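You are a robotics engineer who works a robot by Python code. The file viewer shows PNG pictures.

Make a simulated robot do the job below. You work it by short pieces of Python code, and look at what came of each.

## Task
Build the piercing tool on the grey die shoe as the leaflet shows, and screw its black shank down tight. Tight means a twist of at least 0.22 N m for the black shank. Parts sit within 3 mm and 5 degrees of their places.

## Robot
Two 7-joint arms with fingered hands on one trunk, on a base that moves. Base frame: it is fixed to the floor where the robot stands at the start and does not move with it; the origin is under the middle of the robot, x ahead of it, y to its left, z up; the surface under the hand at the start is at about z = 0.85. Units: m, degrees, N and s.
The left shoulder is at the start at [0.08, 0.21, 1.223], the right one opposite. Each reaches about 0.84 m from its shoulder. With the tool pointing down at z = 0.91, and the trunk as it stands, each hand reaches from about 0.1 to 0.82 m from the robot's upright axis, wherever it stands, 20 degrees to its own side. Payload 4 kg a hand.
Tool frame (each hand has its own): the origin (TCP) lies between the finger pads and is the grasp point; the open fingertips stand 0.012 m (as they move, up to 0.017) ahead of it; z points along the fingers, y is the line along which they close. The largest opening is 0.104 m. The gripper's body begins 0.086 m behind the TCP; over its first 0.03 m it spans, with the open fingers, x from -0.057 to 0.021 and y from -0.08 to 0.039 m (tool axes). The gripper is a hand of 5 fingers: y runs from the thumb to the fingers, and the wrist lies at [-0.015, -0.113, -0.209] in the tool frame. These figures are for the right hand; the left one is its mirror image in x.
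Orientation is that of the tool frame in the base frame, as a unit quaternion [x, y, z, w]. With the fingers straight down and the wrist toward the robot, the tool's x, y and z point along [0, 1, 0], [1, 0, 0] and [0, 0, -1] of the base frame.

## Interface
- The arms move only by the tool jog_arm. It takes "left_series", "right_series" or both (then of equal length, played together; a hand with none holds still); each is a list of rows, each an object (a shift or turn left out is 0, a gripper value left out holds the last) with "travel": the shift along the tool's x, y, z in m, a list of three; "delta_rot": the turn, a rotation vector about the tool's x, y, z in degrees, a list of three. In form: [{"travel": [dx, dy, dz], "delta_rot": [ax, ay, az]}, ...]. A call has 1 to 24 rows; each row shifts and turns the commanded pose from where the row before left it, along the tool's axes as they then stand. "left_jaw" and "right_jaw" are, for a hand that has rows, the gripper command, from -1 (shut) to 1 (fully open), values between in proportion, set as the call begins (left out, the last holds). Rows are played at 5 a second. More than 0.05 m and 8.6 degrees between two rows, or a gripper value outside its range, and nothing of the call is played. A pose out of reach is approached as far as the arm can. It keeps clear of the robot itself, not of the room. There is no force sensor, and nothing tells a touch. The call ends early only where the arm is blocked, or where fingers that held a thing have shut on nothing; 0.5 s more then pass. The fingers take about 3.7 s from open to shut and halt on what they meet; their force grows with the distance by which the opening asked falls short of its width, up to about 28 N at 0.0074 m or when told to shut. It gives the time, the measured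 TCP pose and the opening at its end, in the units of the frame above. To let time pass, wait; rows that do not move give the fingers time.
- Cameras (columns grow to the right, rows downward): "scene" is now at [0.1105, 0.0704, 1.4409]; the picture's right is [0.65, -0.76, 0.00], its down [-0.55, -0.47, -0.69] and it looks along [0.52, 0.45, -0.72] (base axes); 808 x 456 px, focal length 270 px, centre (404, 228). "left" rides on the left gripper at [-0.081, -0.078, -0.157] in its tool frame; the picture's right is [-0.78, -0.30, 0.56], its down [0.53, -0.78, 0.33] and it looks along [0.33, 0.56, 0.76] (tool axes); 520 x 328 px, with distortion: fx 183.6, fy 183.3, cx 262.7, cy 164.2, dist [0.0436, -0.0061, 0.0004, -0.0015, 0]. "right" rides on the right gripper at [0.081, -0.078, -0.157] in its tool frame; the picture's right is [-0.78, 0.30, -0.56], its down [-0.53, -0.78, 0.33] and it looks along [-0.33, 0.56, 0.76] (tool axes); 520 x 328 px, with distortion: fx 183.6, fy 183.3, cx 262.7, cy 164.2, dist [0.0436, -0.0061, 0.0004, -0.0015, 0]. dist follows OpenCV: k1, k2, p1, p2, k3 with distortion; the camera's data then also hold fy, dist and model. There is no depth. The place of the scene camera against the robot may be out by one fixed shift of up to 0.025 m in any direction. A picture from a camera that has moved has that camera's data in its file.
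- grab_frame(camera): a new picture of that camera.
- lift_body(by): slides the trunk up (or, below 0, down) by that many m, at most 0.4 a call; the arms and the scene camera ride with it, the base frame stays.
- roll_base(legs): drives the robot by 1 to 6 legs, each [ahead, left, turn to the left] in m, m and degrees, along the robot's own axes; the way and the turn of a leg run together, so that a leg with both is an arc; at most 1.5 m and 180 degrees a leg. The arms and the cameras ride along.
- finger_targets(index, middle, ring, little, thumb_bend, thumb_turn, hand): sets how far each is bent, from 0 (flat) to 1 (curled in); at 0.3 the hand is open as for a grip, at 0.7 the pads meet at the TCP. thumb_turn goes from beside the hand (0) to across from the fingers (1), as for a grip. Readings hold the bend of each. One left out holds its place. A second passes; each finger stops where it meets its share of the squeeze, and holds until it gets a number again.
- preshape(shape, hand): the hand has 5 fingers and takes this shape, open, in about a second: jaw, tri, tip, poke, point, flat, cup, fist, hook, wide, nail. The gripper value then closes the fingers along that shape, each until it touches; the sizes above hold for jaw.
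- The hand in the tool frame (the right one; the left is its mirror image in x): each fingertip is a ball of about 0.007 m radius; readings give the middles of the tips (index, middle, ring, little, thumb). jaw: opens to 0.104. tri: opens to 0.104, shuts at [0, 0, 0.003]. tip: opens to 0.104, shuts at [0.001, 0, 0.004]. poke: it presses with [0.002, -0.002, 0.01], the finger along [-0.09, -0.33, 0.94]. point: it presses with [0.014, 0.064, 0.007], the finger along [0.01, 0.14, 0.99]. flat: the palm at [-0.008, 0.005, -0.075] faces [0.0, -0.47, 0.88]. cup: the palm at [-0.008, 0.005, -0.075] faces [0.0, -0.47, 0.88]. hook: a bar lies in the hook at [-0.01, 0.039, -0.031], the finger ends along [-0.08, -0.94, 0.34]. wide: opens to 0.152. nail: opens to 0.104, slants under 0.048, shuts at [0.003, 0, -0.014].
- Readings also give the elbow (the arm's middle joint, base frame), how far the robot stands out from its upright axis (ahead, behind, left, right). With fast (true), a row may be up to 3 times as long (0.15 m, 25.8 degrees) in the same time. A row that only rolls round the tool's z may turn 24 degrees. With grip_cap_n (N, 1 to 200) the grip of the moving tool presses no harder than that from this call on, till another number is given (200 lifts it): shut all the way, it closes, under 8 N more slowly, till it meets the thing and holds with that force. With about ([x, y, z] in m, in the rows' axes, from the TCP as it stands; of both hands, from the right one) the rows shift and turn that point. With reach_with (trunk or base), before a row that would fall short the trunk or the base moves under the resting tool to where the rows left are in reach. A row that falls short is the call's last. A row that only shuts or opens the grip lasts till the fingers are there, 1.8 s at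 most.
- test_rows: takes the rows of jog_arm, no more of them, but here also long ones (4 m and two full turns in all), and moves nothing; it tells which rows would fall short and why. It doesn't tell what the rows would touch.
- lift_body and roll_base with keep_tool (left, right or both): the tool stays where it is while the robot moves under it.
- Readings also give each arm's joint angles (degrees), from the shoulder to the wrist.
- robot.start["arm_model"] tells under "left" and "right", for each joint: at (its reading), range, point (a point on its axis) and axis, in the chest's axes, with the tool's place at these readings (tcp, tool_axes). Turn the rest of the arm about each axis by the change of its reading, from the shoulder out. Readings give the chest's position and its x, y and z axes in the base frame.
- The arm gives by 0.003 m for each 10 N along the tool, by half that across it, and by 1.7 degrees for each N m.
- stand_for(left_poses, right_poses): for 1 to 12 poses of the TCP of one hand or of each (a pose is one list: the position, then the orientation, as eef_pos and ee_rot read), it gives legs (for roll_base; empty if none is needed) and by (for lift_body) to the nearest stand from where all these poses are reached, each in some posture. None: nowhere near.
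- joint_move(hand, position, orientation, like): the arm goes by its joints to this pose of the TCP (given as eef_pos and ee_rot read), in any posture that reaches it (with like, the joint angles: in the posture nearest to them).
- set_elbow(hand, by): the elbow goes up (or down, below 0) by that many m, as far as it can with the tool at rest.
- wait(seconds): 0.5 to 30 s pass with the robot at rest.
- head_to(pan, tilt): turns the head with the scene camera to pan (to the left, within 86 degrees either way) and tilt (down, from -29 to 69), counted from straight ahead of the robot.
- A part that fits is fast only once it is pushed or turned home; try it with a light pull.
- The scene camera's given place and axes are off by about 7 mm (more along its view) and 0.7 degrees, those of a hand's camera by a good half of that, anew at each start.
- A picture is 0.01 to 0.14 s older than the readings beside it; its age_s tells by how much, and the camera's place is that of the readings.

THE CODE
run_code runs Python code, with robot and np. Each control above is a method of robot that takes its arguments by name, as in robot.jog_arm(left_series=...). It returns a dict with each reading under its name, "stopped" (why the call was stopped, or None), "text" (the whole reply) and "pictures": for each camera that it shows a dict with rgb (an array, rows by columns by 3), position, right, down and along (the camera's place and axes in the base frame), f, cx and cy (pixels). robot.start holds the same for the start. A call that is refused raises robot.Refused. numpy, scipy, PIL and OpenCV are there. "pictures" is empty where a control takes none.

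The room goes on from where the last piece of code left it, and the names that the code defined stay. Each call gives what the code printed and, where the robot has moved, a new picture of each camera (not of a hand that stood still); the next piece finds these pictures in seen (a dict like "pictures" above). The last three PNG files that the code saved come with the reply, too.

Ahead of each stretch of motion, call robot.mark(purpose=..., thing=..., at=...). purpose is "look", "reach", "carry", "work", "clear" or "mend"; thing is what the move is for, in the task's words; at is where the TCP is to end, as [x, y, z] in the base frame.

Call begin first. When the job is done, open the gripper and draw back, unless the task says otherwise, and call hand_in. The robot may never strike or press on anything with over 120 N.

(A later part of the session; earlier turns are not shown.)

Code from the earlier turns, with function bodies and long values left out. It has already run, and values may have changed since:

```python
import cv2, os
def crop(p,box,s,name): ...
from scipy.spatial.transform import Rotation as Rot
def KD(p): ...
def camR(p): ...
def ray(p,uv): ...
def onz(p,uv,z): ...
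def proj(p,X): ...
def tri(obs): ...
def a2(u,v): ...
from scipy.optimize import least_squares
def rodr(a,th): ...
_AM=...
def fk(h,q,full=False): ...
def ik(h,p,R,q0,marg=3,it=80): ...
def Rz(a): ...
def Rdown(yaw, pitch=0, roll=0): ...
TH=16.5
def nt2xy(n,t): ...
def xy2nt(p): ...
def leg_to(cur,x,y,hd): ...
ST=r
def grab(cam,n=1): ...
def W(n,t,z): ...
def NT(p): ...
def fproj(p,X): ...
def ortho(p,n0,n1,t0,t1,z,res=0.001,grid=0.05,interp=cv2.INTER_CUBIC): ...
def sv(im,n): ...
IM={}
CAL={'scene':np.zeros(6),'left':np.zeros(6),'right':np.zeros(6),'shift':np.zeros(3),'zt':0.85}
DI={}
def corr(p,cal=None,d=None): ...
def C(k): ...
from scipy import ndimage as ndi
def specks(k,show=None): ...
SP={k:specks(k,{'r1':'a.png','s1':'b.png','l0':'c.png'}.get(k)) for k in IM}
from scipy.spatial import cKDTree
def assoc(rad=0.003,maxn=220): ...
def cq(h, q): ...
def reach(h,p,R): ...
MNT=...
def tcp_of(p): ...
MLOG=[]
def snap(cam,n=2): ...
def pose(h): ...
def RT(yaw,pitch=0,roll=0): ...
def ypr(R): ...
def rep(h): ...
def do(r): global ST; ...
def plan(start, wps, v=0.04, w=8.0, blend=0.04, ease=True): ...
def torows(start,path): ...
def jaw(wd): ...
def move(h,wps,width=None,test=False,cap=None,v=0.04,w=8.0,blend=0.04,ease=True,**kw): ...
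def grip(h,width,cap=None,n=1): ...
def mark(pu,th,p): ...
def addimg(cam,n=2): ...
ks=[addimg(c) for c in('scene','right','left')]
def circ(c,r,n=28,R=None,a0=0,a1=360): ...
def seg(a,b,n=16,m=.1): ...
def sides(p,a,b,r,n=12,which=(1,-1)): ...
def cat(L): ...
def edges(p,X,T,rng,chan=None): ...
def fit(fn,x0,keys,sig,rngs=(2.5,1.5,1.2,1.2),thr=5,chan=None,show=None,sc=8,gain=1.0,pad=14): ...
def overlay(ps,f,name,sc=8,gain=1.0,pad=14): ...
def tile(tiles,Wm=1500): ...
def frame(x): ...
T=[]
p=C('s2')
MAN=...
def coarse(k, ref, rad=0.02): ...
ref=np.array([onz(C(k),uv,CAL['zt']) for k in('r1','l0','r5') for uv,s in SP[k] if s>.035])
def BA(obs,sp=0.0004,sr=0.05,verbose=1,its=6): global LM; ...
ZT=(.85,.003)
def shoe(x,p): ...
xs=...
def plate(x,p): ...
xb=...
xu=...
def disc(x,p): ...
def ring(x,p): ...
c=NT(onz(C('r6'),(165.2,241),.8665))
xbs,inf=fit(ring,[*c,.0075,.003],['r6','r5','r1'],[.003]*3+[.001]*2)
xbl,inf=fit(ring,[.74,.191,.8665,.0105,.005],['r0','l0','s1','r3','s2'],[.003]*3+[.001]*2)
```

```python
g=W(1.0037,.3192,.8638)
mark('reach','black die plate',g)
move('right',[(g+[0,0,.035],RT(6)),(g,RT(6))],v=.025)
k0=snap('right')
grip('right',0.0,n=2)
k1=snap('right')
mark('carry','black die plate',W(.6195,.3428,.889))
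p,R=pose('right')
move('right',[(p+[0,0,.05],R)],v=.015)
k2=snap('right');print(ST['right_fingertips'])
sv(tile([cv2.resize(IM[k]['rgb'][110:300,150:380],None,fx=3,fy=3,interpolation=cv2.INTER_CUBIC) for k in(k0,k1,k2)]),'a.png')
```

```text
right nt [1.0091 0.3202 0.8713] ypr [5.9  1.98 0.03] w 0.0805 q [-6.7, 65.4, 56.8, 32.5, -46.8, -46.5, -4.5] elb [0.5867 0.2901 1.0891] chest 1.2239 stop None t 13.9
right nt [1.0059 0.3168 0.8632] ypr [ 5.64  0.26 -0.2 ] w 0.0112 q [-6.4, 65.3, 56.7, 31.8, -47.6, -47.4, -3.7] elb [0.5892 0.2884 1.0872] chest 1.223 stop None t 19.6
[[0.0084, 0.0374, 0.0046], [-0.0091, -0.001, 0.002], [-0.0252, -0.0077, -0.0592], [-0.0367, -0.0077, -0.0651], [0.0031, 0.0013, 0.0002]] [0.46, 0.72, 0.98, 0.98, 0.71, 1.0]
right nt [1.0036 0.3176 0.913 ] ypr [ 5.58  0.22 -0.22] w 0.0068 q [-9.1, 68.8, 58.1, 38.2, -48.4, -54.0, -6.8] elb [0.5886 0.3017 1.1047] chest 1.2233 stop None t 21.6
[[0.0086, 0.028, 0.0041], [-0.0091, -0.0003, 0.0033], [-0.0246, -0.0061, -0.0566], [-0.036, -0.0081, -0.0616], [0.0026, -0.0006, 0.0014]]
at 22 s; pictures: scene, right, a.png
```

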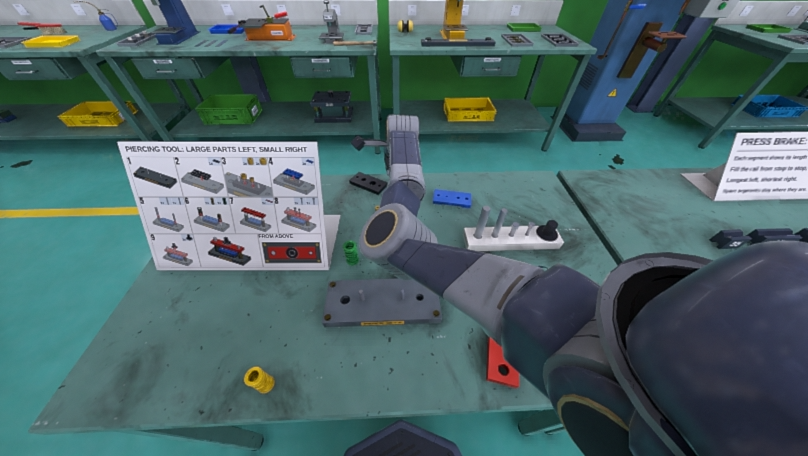

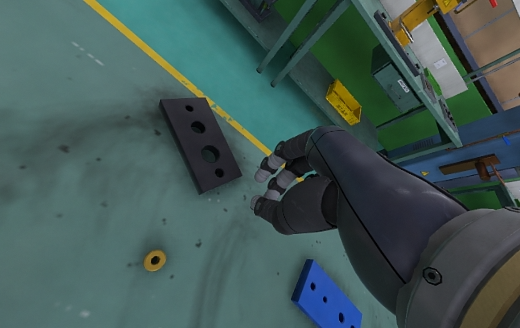

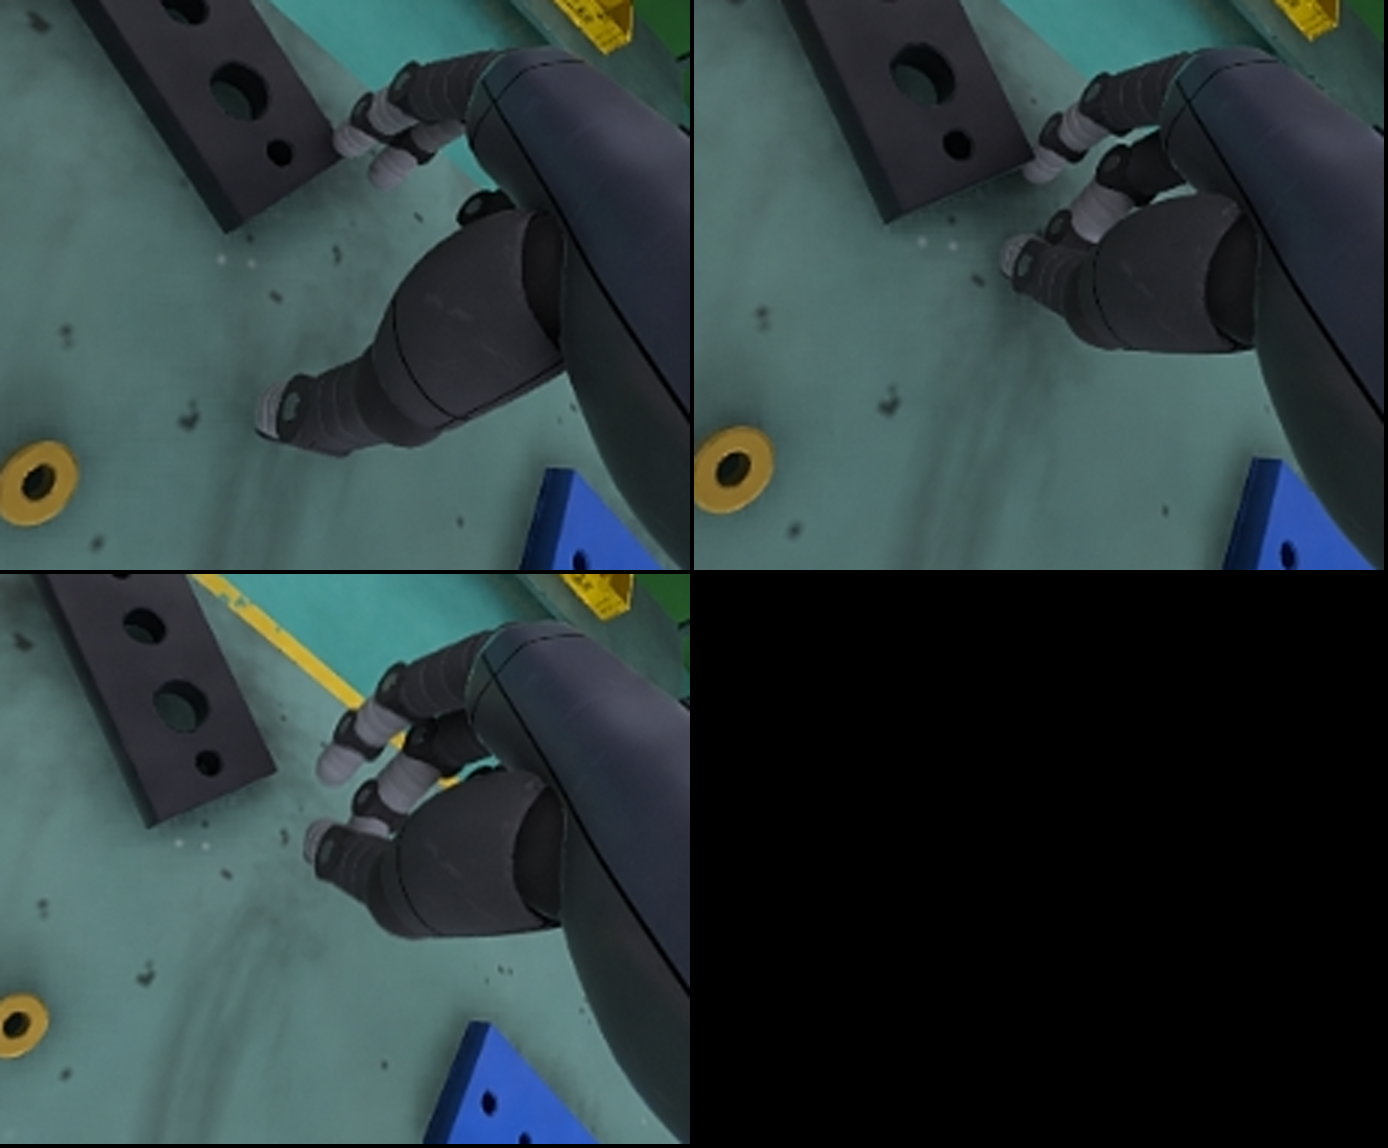

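```python
s0=tcp_of(IM['r6'])
pa=plan(s0,[(g+[0,0,.035],RT(6)),(g,RT(6))],.025,8.,.04,True)
for a,b in pa: print(NT(a),ypr(b))
print(torows(s0,pa))
for k in(k0,k1,k2): print(k,NT(tcp_of(IM[k])[0]),IM[k]['age_s'],IM[k]['st']['clock'],NT(IM[k]['st']['right_eef_pos']),IM[k]['st']['robot x, y, heading'],IM[k]['st']['chest axes'])
print(ST['text'])
sv(tile([ortho(C(k),.88,1.14,.2,.5,.8665,.0005,.02) for k in('r6',k0,k1,k2)]),'a.png')
```

```text
[0.9901 0.3186 0.9343] [ 5.3555 -0.3117  0.201 ]
[0.9976 0.3189 0.9148] [ 5.7092 -0.1403  0.0911]
[1.0027 0.3192 0.8949] [ 6. -0.  0.]
[1.0037 0.3192 0.8742] [ 6. -0.  0.]
[1.0037 0.3192 0.8638] [ 6. -0.  0.]
[{'travel': [-0.000224, 0.003798, 0.009708], 'delta_rot': [-0.0853, -0.0557, -0.1771]}, {'travel': [-0.000453, 0.007564, 0.019428], 'delta_rot': [-0.1705, -0.1113, -0.3541]}, {'travel': [-0.000329, 0.005206, 0.019883], 'delta_rot': [-0.1401, -0.0915, -0.291]}, {'travel': [-6.1e-05, 0.00097, 0.020673], 'delta_rot': [0.0, 0.0, 0.0]}, {'travel': [0.0, 0.0, 0.010427], 'delta_rot': [0.0, 0.0, 0.0]}]
r8 [1.0091 0.3202 0.8713] 0.032 13.9 [1.0076 0.32   0.8711] [0.1163, 0.3551, 39.4] [[0.7739, 0.6333, -0.0005], [-0.6333, 0.7739, -0.0025], [-0.0012, 0.0023, 1.0]]
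r9 [1.0058 0.3169 0.8633] 0.025 19.6 [1.0047 0.3165 0.8627] [0.1164, 0.355, 39.4] [[0.7743, 0.6328, -0.0026], [-0.6328, 0.7743, -0.0008], [0.0015, 0.0023, 1.0]]
r10 [1.0036 0.3175 0.913 ] 0.049 21.6 [1.0039 0.3167 0.9136] [0.1164, 0.3551, 39.4] [[0.7743, 0.6329, -0.0026], [-0.6329, 0.7743, -0.001], [0.0014, 0.0024, 1.0]]
clock: 21.6
left_eef_pos: [0.1182, 0.9144, 1.1004]
left_ee_rot: [0.428, 0.904, -0.002, 0.001]
left_grip_width: 0.1036
left_shape: jaw
left_bend: [0.3, 0.3, 0.3, 0.3, 0.3, 0.97]
left_fingertips: [[-0.0057, 0.0586, 0.0027], [0.0109, 0.0594, 0.0034], [0.0287, 0.0599, 0.0006], [0.0431, 0.0569, -0.0187], [-0.0004, -0.0586, 0.0019]]
left_joint angles: [-84.5, -66.4, 132.5, 112.8, 77.1, -99.5, 2.4]
left_elbow: [-0.159, 0.7453, 1.0898]
right_eef_pos: [0.8726, 0.5888, 0.9136]
right_ee_rot: [0.558, 0.83, 0.001, 0.003]
right_grip_width: 0.0068
right_shape: tri
right_bend: [0.54, 0.72, 0.95, 0.96, 0.72, 1.0]
right_fingertips: [[0.0086, 0.028, 0.0041], [-0.0091, -0.0003, 0.0033], [-0.0246, -0.0061, -0.0566], [-0.036, -0.0081, -0.0616], [0.0026, -0.0006, 0.0014]]
right_joint angles: [-9.1, 68.8, 58.1, 38.2, -48.4, -54.0, -6.8]
right_elbow: [0.4787, 0.4565, 1.1047]
right joints allow a turn about the tool's z of: [40.0, -50.0]
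trunk travel left (down, up): [-0.598, 0.242]
robot x, y, heading: [0.1164, 0.3551, 39.4]
stands out: [0.791, 0.27, 0.543, 0.364]
chest position: [0.1146, 0.3571, 1.2233]
chest axes: [[0.7743, 0.6329, -0.0026], [-0.6329, 0.7743, -0.001], [0.0014, 0.0024, 1.0]]
head pan, tilt: [-25.1, 48.1]
at 22 s; pictures: a.png
```

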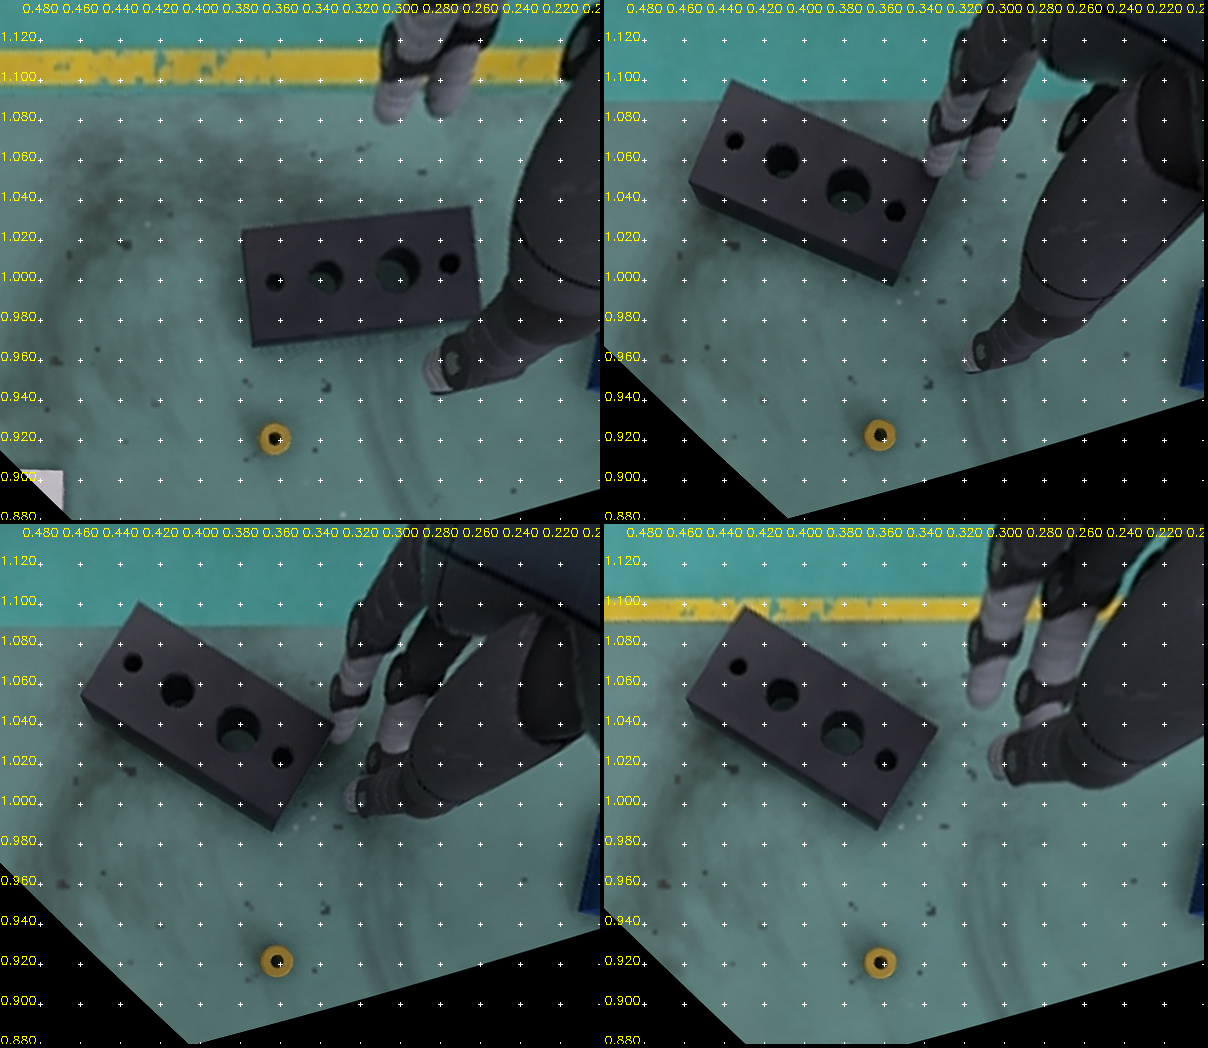

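```python
BLK=[.1165,.056,.044,.0049,.0043,.018,.011,.008]
SP[k2]=specks(k2);BA(MAN+assoc(),verbose=1)
xb,inf=fit(plate,[1.0445,.396,.8666,148,0,0]+BLK,[k2],[.005,.005,0,3,0,0]+[0]*8,rngs=(3,2,1.5,1.2),show='a.png',gain=1.6);print(xb,inf)
def chest(st=None):
    st=st or ST;x,y,hd=st['robot x, y, heading'];return np.array([st['chest position'][0],st['chest position'][1],st['chest position'][2]]),Rz(hd)
def swivel(h,q):
    pts=fk(h,q,True)[2];s,e,w=pts[1],pts[3],pts[5];a=(w-s)/np.linalg.norm(w-s)
    d=np.array([0,0,-1.]);d=d-a*(d@a);d/=np.linalg.norm(d);o=np.cross(d,a)*(1 if h=='right' else -1)
    return np.degrees(np.arctan2((e-s)@o,(e-s)@d))  # >0: elbow outward
def iks(h,p,R,sw,ch=None,q0=None):
    c,Rc=ch or chest();pl=Rc.T@(p-c);Rl=Rc.T@R;m=_AM[h];best=None
    def f(q):
        pp,RR=fk(h,q);return np.r_[pp-pl,.25*Rot.from_matrix(Rl@RR.T).as_rotvec(),.0003*(swivel(h,q)-sw)]
    for s in ([q0] if q0 is not None else [[0,40,-sw,70,sw*.7,-60,0],[-40,40,-sw,70,sw*.7-50,-70,40],[20,40,-sw,70,sw*.7+50,-70,-40]]):
        so=least_squares(f,np.clip(s,m['rng'][:,0]+1.1,m['rng'][:,1]-1.1),bounds=(m['rng'][:,0]+1,m['rng'][:,1]-1),max_nfev=60)
        if best is None or so.cost<best.cost-1e-9: best=so
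        if best.cost<1e-9:break
    return best.x,np.linalg.norm(best.fun[:6])
def armpts(h,q,ch=None):
    c,Rc=ch or chest();pp,RR,pts,ax=fk(h,q,True)
    return NT(c+Rc@pp),ypr(Rc@RR),NT(c+pts[[1,3,5]]@Rc.T)
print('swivel now',swivel('right',ST['right_joint angles']))
ch2=(W(.2125,.322,1.223),Rz(TH+41))
print(NT(RT(0,0,6)@[0,0,-1]))
o,Rb=frame(xb);g=W(xb[0],xb[1],.8638)+Rb@[0,.004,0];yb=xb[3]-180
qa,e=iks('right',W(1.0036,.3176,.95),RT(5.6),-55,ch2);print(qa,e)
for sw in(30,50,70):
    qb,e=iks('right',g+[0,0,.07],RT(yb,0,6),sw,ch2);qc,e2=iks('right',g,RT(yb,0,6),sw,ch2);print(sw,qb,e,qc,e2,armpts('right',qc,ch2)[2].ravel())
qb,e=iks('right',g+[0,0,.07],RT(yb,0,6),55,ch2)
for f in np.linspace(0,1,7):
    a=armpts('right',qa+(qb-qa)*f,ch2);print(a[0],np.round(a[1]),a[2][1:].ravel())
for sw in(30,50,70,90):
    q,e=iks('right',W(.6195,.3428,.89),RT(180,0,6),sw,ch2);print(sw,q,e,armpts('right',q,ch2)[2].ravel())
pc=C(k0);o_,d_=ray(pc,(312,178));pp,RR=tcp_of(IM[k0]);o_=RR.T@(o_-pp);d_=RR.T@d_;print('ring knuckle',o_+d_*(-.028-o_[0])/d_[0])
```

```text
scene [7.1 9.7 4.3] [ 0.21  0.15 -0.29] sd [0.7 6.2 6.7] [0.04 0.05 0.05]
left [-0.4 -0.  -2.8] [-0.54 -0.17 -0.02] sd [1.2 1.  1.6] [0.05 0.06 0.05]
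right [1.4 1.4 4.4] [-0.23  0.04  0.16] sd [1.3 1.1 1.6] [0.05 0.04 0.05]
shift [-0.0018 -0.0006 -0.0073] zt 0.8504 0.0018
r10 (24, 0.14) [-0.1  0.5  0.3] [ 0.03 -0.    0.02]
[  1.0459   0.3958   0.8666 147.6076   0.       0.       0.1165   0.056    0.044    0.0049   0.0043   0.018    0.011    0.008 ] [(136, 0.2)]
swivel now -53.70334556177612
[ 0.     -0.1045  0.9945]
[  4.0217  65.968   62.5951  62.5942 -41.5141 -66.3795 -23.6565] 1.5379243139634874e-10
30 [ 27.8175  67.4877 -32.4987  32.8338  -1.1753 -74.4254  67.3434] 2.0811011512785874e-10 [ 25.6347  64.4184 -32.4455  23.9598  -3.4472 -64.1742  71.3456] 3.6211860225606406e-09 [0.4107 0.2128 1.2228 0.6675 0.2726 1.0781 0.9282 0.4222 1.0703]
50 [ 32.2181  71.3163 -53.2483  32.8333  16.4282 -73.6775  73.1438] 5.902074342628132e-13 [ 28.9479  67.231  -53.3755  23.9592  14.1153 -63.7894  75.9236] 3.6927006327059696e-09 [0.4107 0.2128 1.2228 0.6802 0.2542 1.0958 0.9282 0.4222 1.0703]
70 [ 34.8543  76.3372 -73.1833  32.8329  34.0181 -71.2776  78.4815] 6.375217851822675e-12 [ 30.9174  70.9268 -73.6515  23.9588  31.7455 -62.1785  80.1948] 1.4463474923924206e-09 [0.4107 0.2128 1.2228 0.6915 0.2435 1.1195 0.9282 0.4222 1.0703]
[1.0036 0.3176 0.95  ] [ 6. -0.  0.] [0.616  0.3899 1.0926 0.8921 0.2915 1.1592]
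[1.0428 0.3687 1.0264] [3. 8. 5.] [0.6326 0.3685 1.0926 0.9038 0.3281 1.2159]
[1.0548 0.4209 1.0687] [ 1. 11.  9.] [0.6486 0.3444 1.0942 0.9058 0.3698 1.2477]
[1.0525 0.4603 1.0714] [-2.  9. 12.] [0.6632 0.3183 1.0979 0.9052 0.4084 1.2517]
[1.0466 0.4737 1.0404] [-8.  5. 12.] [0.6758 0.2908 1.104  0.9075 0.4349 1.2302]
[1.0433 0.452  0.9889] [-18.   1.  10.] [0.6859 0.2628 1.1123 0.9152 0.4411 1.1898]
[1.0437 0.3925 0.9338] [-32.  -0.   6.] [0.6934 0.2353 1.1225 0.9282 0.4222 1.1403]
30 [  63.5306   55.1503  -83.9418   93.0486   89.7877 -114.     -101.8647] 0.0007609904190801634 [0.4107 0.2128 1.2228 0.6294 0.1009 1.0493 0.7326 0.3794 1.0963]
50 [  63.4836   55.2761  -83.9986   92.977    89.9178 -114.     -101.883 ] 0.00025277993666173793 [0.4107 0.2128 1.2228 0.6299 0.101  1.0499 0.7329 0.3796 1.0964]
70 [  63.8161   62.6203  -91.1519   92.9403   96.7606 -106.7212 -102.3493] 9.697444736539873e-12 [0.4107 0.2128 1.2228 0.6487 0.0913 1.0849 0.733  0.3796 1.0964]
90 [  61.7486   76.9508 -104.285    92.9381  110.0311  -92.6434 -105.7406] 5.067846737312588e-09 [0.4107 0.2128 1.2228 0.6783 0.0909 1.1596 0.733  0.3796 1.0964]
ring knuckle [-0.028   0.0278 -0.0379]
at 22 s; pictures: a.png
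```

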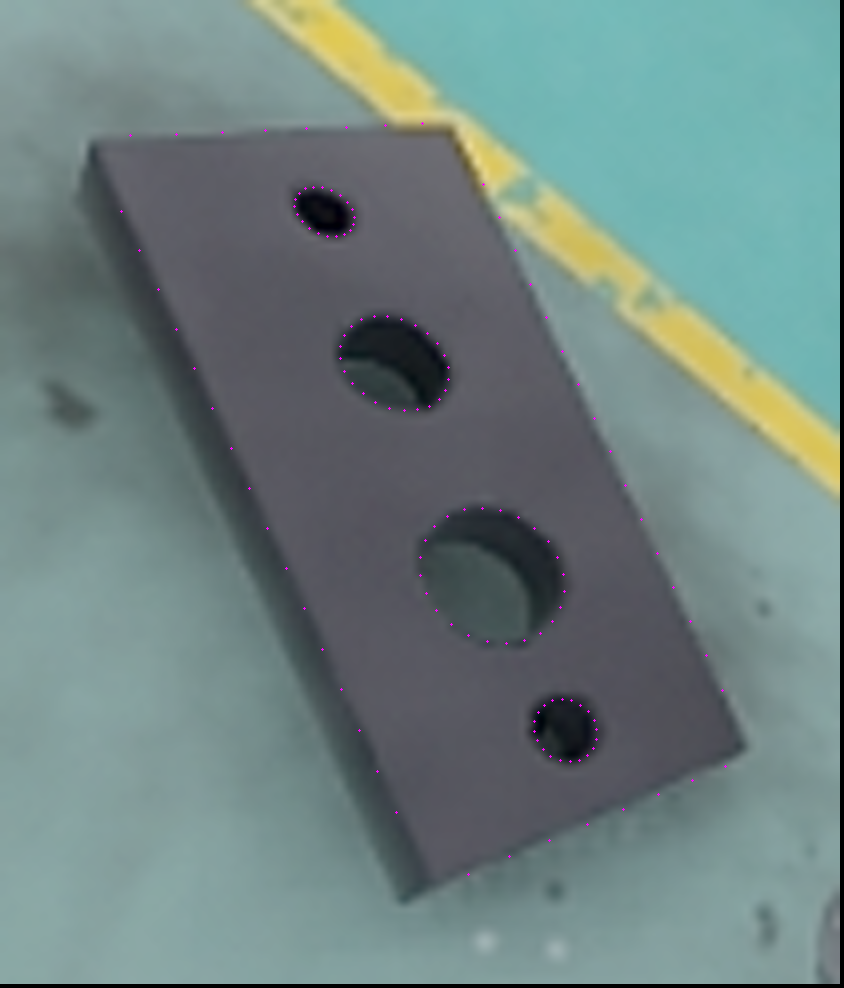

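```python
g=W(xb[0],xb[1],.8640)+Rb@[0,.002,0]
mark('mend','black die plate',g)
move('right',[(W(1.008,.322,.935),RT(2,0,1))],width=.082,v=.02)
x,y=nt2xy(.2125,.325)
do(robot.roll_base(legs=[leg_to(ST['robot x, y, heading'],x,y,TH+44)],keep_tool='right'));rep('right');print(ST['robot x, y, heading'])
qb,e=iks('right',g+[0,0,.055],RT(yb,0,5),55);qc,e2=iks('right',g,RT(yb,0,5),55);print(qb,e,qc,e2)
qa=np.array(ST['right_joint angles'])
for f in np.linspace(0,1,7):
    a=armpts('right',qa+(qb-qa)*f);print(a[0],np.round(a[1]),a[2][1:].ravel())
```

```text
right nt [1.008  0.3206 0.9359] ypr [ 1.98 -0.12  0.97] w 0.0843 q [-8.8, 71.3, 56.8, 37.1, -50.9, -56.3, -1.0] elb [0.5911 0.3056 1.1178] chest 1.2233 stop None t 23.0
right nt [1.0082 0.3209 0.9351] ypr [2.36 0.19 1.17] w 0.0843 q [7.4, 65.5, 65.6, 62.7, -42.0, -63.9, -22.7] elb [0.6178 0.4047 1.0917] chest 1.2225 stop None t 26.6
[0.1053, 0.3706, 60.5]
[ 37.4318  70.8981 -58.7904  33.6268  20.2278 -72.7057  74.1642] 1.4755911617069086e-13 [ 34.6822  67.4506 -58.9587  26.5752  18.355  -65.0344  76.1459] 1.2318998097086292e-09
[1.0081 0.3192 0.9362] [2. 0. 1.] [0.6195 0.4027 1.0907 0.8947 0.2942 1.1444]
[1.0513 0.3679 1.0167] [-0.  8.  7.] [0.6359 0.3805 1.0895 0.909  0.329  1.2041]
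[1.0652 0.4203 1.0619] [-2. 11. 11.] [0.6515 0.3554 1.0899 0.9125 0.3706 1.2383]
[1.0628 0.4612 1.0656] [-4. 10. 13.] [0.6657 0.3282 1.0925 0.9124 0.4103 1.2434]
[1.0553 0.4761 1.033 ] [-9.  6. 13.] [0.6778 0.2996 1.0975 0.9141 0.4381 1.2214]
[1.0489 0.4548 0.9782] [-19.   2.  10.] [0.6874 0.2707 1.1049 0.9205 0.4455 1.1789]
[1.0448 0.3942 0.919 ] [-32.  -0.   5.] [0.6942 0.2423 1.1143 0.9312 0.4269 1.1261]
at 27 s; pictures: scene, right, left
```

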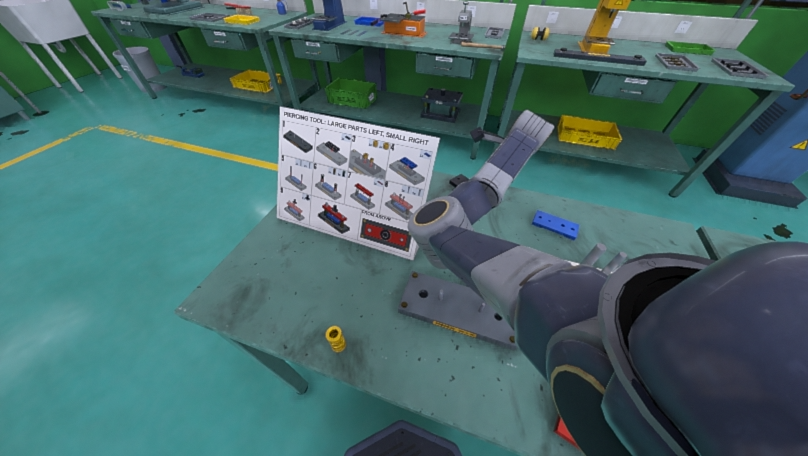

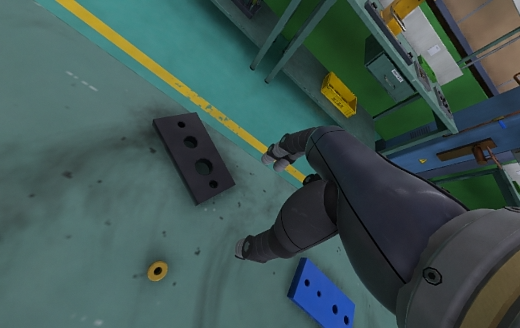

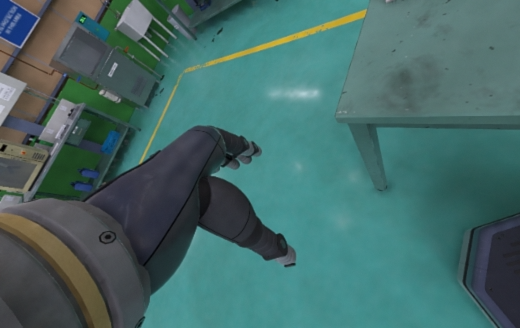

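```python
def jmove(h,p,R,like):
    do(robot.joint_move(hand=h,position=[float(a) for a in p],orientation=[float(a) for a in Rot.from_matrix(R).as_quat()],like=[float(a) for a in like]));rep(h)
jmove('right',g+[0,0,.05],RT(yb,0,5),qb)
k=addimg('right');BA(MAN+assoc(),verbose=1)
xb,inf=fit(plate,xb,[k],[.005,.005,0,3,0,0]+[0]*8,rngs=(3,2,1.5,1.2),show='a.png',gain=1.6);print(k,xb,inf)
```

```text
right nt [1.0461 0.3943 0.9137] ypr [-32.43  -0.12   4.83] w 0.0843 q [37.1, 69.8, -55.4, 33.5, 17.5, -72.5, 73.0] elb [0.6924 0.2478 1.1098] chest 1.2215 stop None t 31.1
scene [7.  9.7 4.3] [ 0.21  0.14 -0.3 ] sd [0.6 6.2 6.7] [0.04 0.04 0.04]
left [-0.5  0.4 -2.8] [-0.54 -0.18 -0.03] sd [1.1 0.8 1.5] [0.05 0.06 0.05]
right [0.8 1.4 4.2] [-0.23  0.03  0.15] sd [1.1 0.7 1.5] [0.04 0.04 0.04]
shift [-0.0018 -0.0004 -0.0074] zt 0.8504 0.0018
r11 (10, 0.09) [0.1 0.1 0.1] [ 0.01 -0.01  0.  ]
r11 [  1.0457   0.3973   0.8666 147.9032   0.       0.       0.1165   0.056    0.044    0.0049   0.0043   0.018    0.011    0.008 ] [(122, 0.2)]
at 31 s; pictures: scene, right, a.png
```

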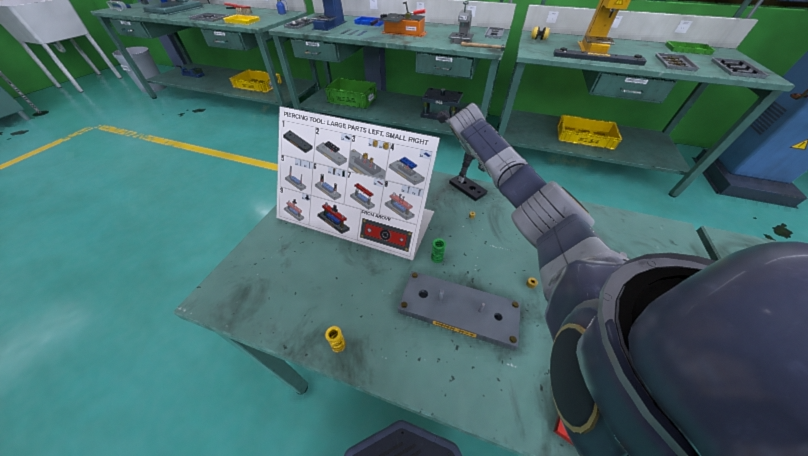

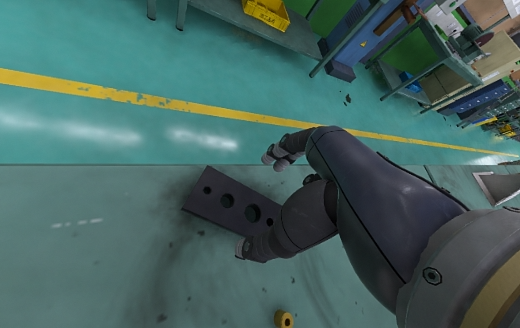

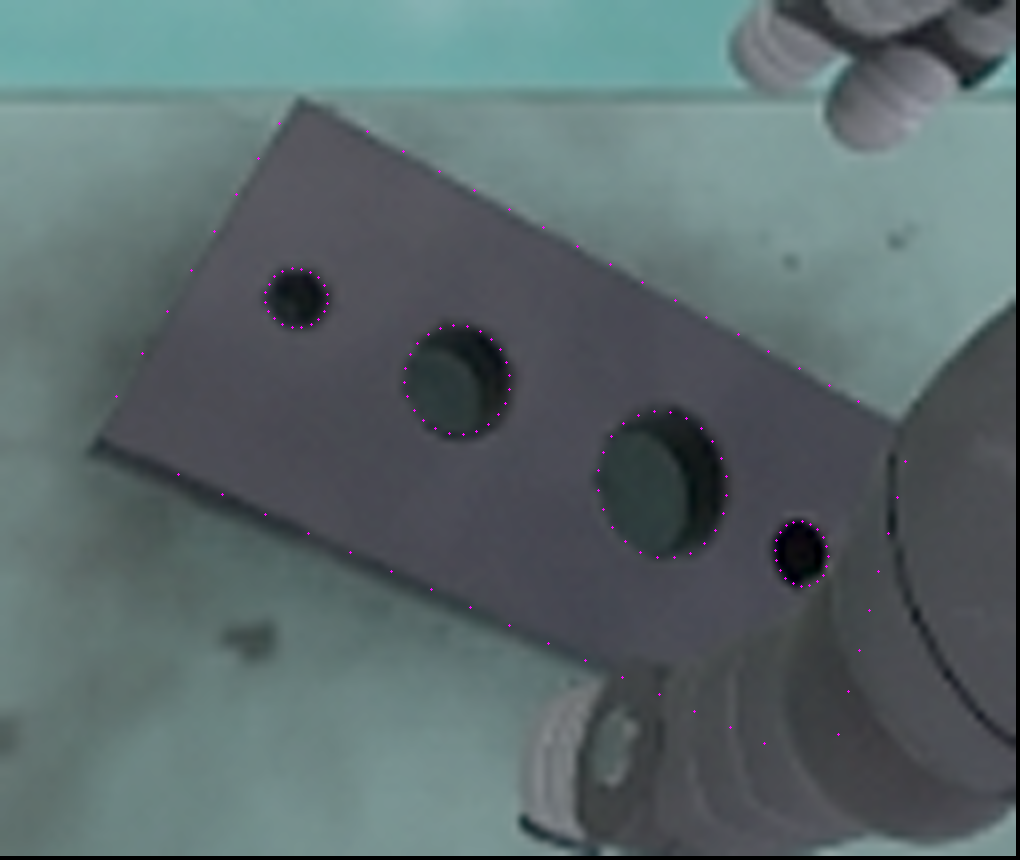

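```python
g=W(1.0457,.3965,.8638);yb=-32.2
move('right',[(g,RT(yb,0,2))],v=.016)
k0=snap('right')
x2,inf=fit(plate,xb,[k0],[.005,.005,0,3,0,0]+[0]*8,rngs=(3,2,1.5,1.2));print(x2[:4],inf)
if np.linalg.norm(x2[:2]-xb[:2])<.004 and inf[0][0]>80 and np.linalg.norm(pose('right')[0]-g)<.004:
    grip('right',0.0)
    k1=snap('right')
    x2,inf=fit(plate,x2,[k1],[.005,.005,.003,3,3,3]+[0]*8,rngs=(3,2,1.5,1.2),show='a.png',gain=1.6);print(x2[:6],inf)
```

```text
right nt [1.0438 0.3976 0.8637] ypr [-32.27   0.3    2.31] w 0.0843 q [31.8, 68.5, -55.7, 22.5, 15.8, -65.6, 73.8] elb [0.6855 0.2699 1.102 ] chest 1.2215 stop None t 32.4
[  1.0439   0.3972   0.8666 147.8133] [(96, 0.19)]
right nt [1.0441 0.3972 0.8635] ypr [-32.26   0.31   2.3 ] w 0.0447 q [31.8, 68.5, -55.7, 22.5, 15.7, -65.6, 73.8] elb [0.6855 0.2699 1.102 ] chest 1.2215 stop None t 35.1
[[0.0078, 0.0323, 0.0034], [-0.009, 0.0318, 0.0042], [-0.0234, -0.0068, -0.061], [-0.0357, -0.0075, -0.0675], [0.0, -0.0321, 0.0032]] [0.51, 0.51, 0.99, 1.0, 0.55, 1.0]
[  1.044    0.3973   0.8666 147.9072  -0.097   -0.3469] [(96, 0.17)]
at 35 s; pictures: scene, right, a.png
```

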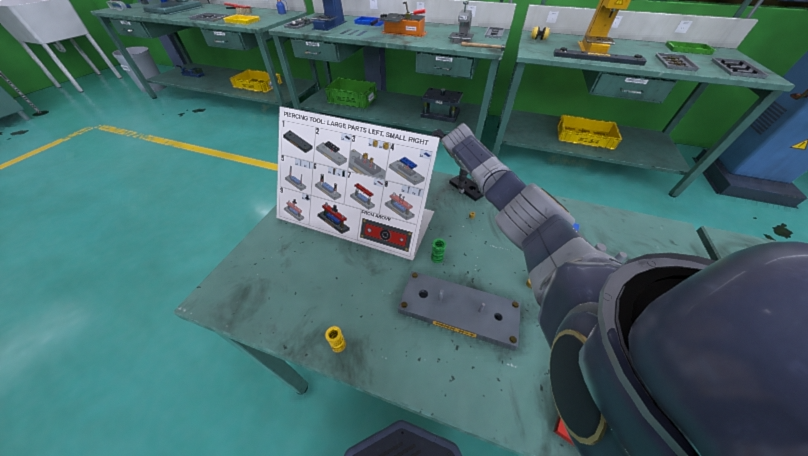

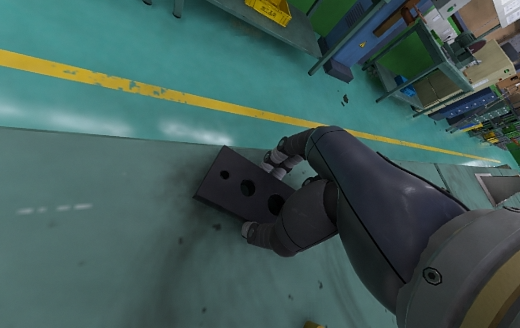

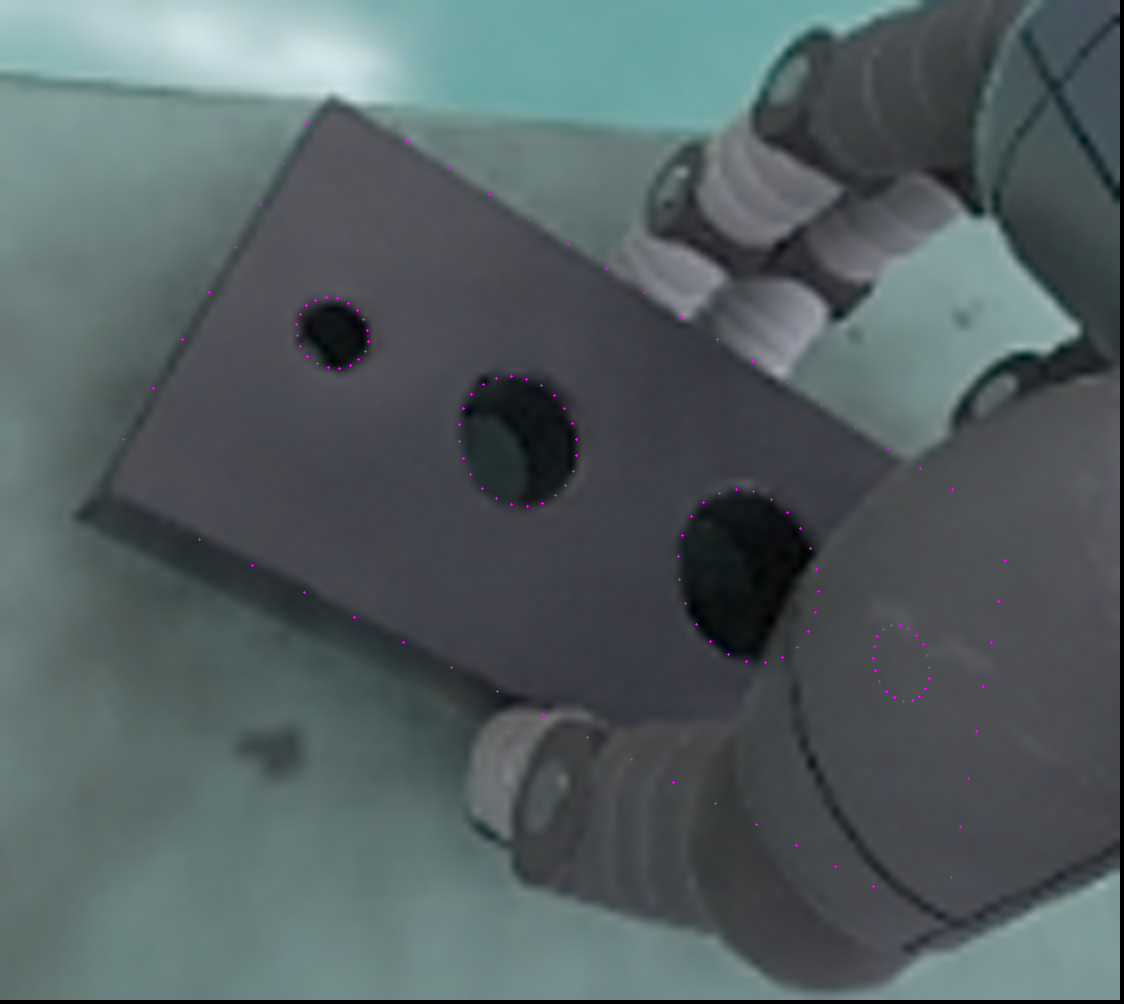

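```python
SP[k0]=specks(k0);SP[k1]=specks(k1);ks_=addimg('scene')
ob=assoc(.0035,400);BA(MAN+ob,sp=.001,sr=.2,verbose=20)
for k in('r10','r11',k0,k1): print(k,fit(plate,xb,[k],[.005,.005,0,3,0,0]+[0]*8,rngs=(3,2,1.5,1.2))[0][:4])
for m in MLOG: print(m[0],np.round(m[1]*1e3,1),np.round(m[2],2))
p,R=pose('right')
wp=[(p+[-.003,-.003,.045],R),(W(.95,.29,.94),RT(5,0,2)),(W(.76,.29,.965),RT(90,0,2)),(W(.6195,.3428,.945),RT(180.2,0,2))]
move('right',wp,test=True,w=8.4)
```

```text
scene [6.2 9.8 4.8] [ 0.2   0.14 -0.28] sd [1.1 6.3 6.8] [0.1 0.1 0.1]
left [-1.2  0.6 -2.2] [-0.48 -0.14 -0.01] sd [1.3 1.2 1.7] [0.12 0.12 0.12]
right [0.1 0.8 3.9] [-0.23  0.01  0.14] sd [1.3 1.  1.7] [0.09 0.08 0.09]
shift [-0.0014  0.0001 -0.0073] zt 0.8506 0.0019
l0 (137, 0.15) [-0.3  0.9  0.4] [0.07 0.06 0.1 ]
r0 (108, 0.11) [-0.4 -0.4 -0.7] [ 0.05  0.08 -0.01]
s0 (139, 0.23) [ 0.  -0.4  0. ] [-0.03 -0.01  0.01]
l1 (57, 0.08) [ 0.4 -0.6 -0.6] [0.02 0.02 0.04]
r1 (127, 0.16) [ 0.6 -0.3 -0.6] [ 0.11 -0.04 -0.07]
s1 (105, 0.14) [-0.1  0.4 -0.3] [ 0.02 -0.06  0.01]
s2 (160, 0.13) [-0.  -0.4  0.2] [ 0.    0.02 -0.  ]
r3 (82, 0.13) [0.2 0.2 0.6] [-0.02 -0.15 -0.03]
l4 (38, 0.09) [0.1 0.  0.3] [-0.02  0.05 -0.  ]
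r5 (89, 0.13) [ 0.2 -0.7 -0.5] [-0.04 -0.01  0.01]
r6 (44, 0.16) [-0.3  0.   0. ] [-0.01  0.11 -0.02]
s7 (142, 0.09) [ 0.2 -0.4  0.1] [ 0.    0.02 -0.  ]
r10 (28, 0.15) [-0.5  0.5  0.4] [0.01 0.02 0.03]
r11 (11, 0.27) [-0.6 -0.2  0.4] [ 0.05  0.06 -0.04]
r12 (6, 0.38) [0.5 0.4 0.2] [-0.02 -0.02  0.03]
r13 (7, 0.59) [0.5 0.4 0.1] [-0.05 -0.01 -0.01]
s14 (115, 0.11) [-0.4  0.6 -0.1] [ 0.02 -0.03  0.  ]
r10 [  1.0449   0.3974   0.8666 147.6535]
r11 [  1.0453   0.3981   0.8666 147.8109]
r12 [  1.0452   0.398    0.8666 147.9312]
r13 [  1.0452   0.3981   0.8666 147.842 ]
right [-1.5  0.6  0. ] [-0.14 -0.11  0.04]
left [-2.   1.3 -1.1] [ 0.14 -0.02  0.06]
right [-1.6 -0.4  0.4] [-0.06  0.03 -0.09]
right [-0.1  0.4 -0.5] [-0.05  0.06  0.07]
right [ 0.  -1.5  0.1] [-0.02  0.07  0.07]
right [-0.2 -1.2  0.6] [-0.03 -0.03  0.13]
right [-0.8  0.2 -0.6] [-0.06 -0.01 -0.1 ]
right [-0.7 -0.8 -0.5] [ 0.08  0.06 -0.06]
right [-0.7  0.6 -0.1] [ 0.02 -0.22 -0.08]
right [-0.7  0.6 -0. ] [ 0.03 -0.22 -0.07]
14 every row is in reach
right fingertips at the last pose, as now bent (base frame): [[0.47, 0.487, 0.944], [0.465, 0.503, 0.943], [0.497, 0.531, 1.008], [0.495, 0.543, 1.013], [0.528, 0.513, 0.944]]
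at 35 s; pictures: scene
```

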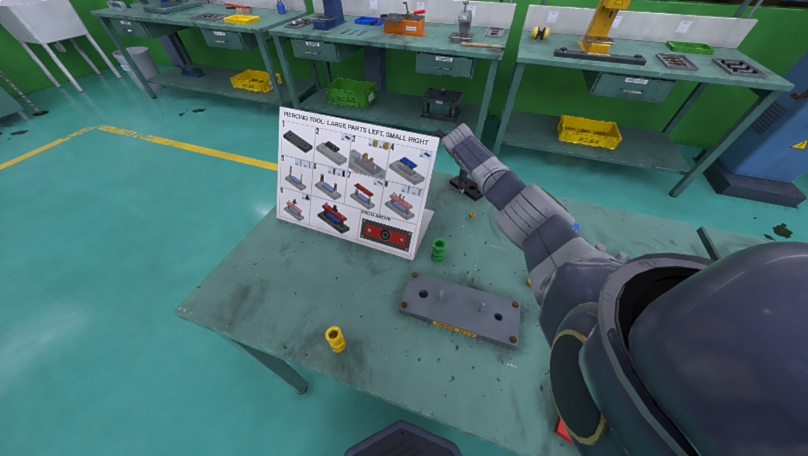

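```python
MNT['right']=(np.array([0.0815,-0.0779,-0.1567]),MNT['right'][1]);MNT['left']=(np.array([-0.0815,-0.0779,-0.1567]),MNT['left'][1])
def pose(h):
    p,R=tcp_of(grab(h));R2=Rot.from_quat(ST[h+'_ee_rot']).as_matrix()
    return (p+np.array(ST[h+'_eef_pos']))/2,Rot.from_matrix(np.array([R,R2])).mean(weights=[2,1]).as_matrix()
def tcpv(k):
    # TCP as localised by vision (given camera pose plus the per-picture correction)
    p=IM[k];q=dict(p);d=DI.get(k,np.zeros(6));q['position']=np.array(p['position'])+d[:3];q['right'],q['down'],q['along']=(Rot.from_rotvec(d[3:]).as_matrix()@camR(p)).T
    return tcp_of(q)
def ba(v=1): BA(MAN+assoc(.003,400),sp=.0005,sr=.06,verbose=v,its=4)
KG=k1
mark('carry','black die plate',W(.6195,.3428,.889))
p,R=pose('right')
move('right',[(p+[-.003,-.003,.045],R),(W(.95,.29,.94),RT(5,0,2))],v=.035,w=8.4)
ka=addimg('right')
if ST['right_grip_width']>.035:
    move('right',[(W(.76,.29,.965),RT(90,0,2)),(W(.6195,.3428,.936),RT(180.2,0.2,2.2))],w=8.4,blend=.1)
kb=addimg('right',3);kc=addimg('scene');ba(3)
sv(tile([cv2.resize((255*(IM[k]['rgb'][110:300,150:380]/255)**.7).astype(np.uint8),None,fx=3,fy=3,interpolation=cv2.INTER_CUBIC) for k in(KG,ka,kb)]),'a.png')
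```

```text
right nt [0.9505 0.2903 0.9403] ypr [ 5.21 -0.25  1.94] w 0.0431 q [74.7, 55.1, -59.7, 80.5, 33.0, -74.5, 28.0] elb [0.6116 0.0888 1.0448] chest 1.2226 stop None t 37.0
right nt [0.6206 0.3428 0.9368] ypr [-179.88    0.16    2.17] w 0.0428 q [72.1, 76.7, -95.4, 99.7, 111.0, -99.8, -104.8] elb [0.6616 0.0734 1.1543] chest 1.2215 stop None t 41.9
scene [ 6.2 10.   4.8] [ 0.19  0.14 -0.31] sd [0.6 6.2 6.7] [0.04 0.04 0.04]
left [-1.   0.6 -2. ] [-0.54 -0.17 -0.04] sd [1.1 0.7 1.4] [0.05 0.06 0.05]
right [-0.   0.7  4.5] [-0.23  0.    0.11] sd [1.  0.6 1.4] [0.04 0.04 0.04]
shift [-0.0009 -0.     -0.0072] zt 0.8503 0.0017
r15 (56, 0.12) [-0.1  0.   0.2] [0.02 0.   0.02]
r16 (28, 0.11) [-0.1 -0.1 -0.7] [ 0.01 -0.02  0.07]
s17 (115, 0.08) [-0.   0.4 -0.1] [ 0.01  0.01 -0.  ]
at 42 s; pictures: scene, right, a.png
```

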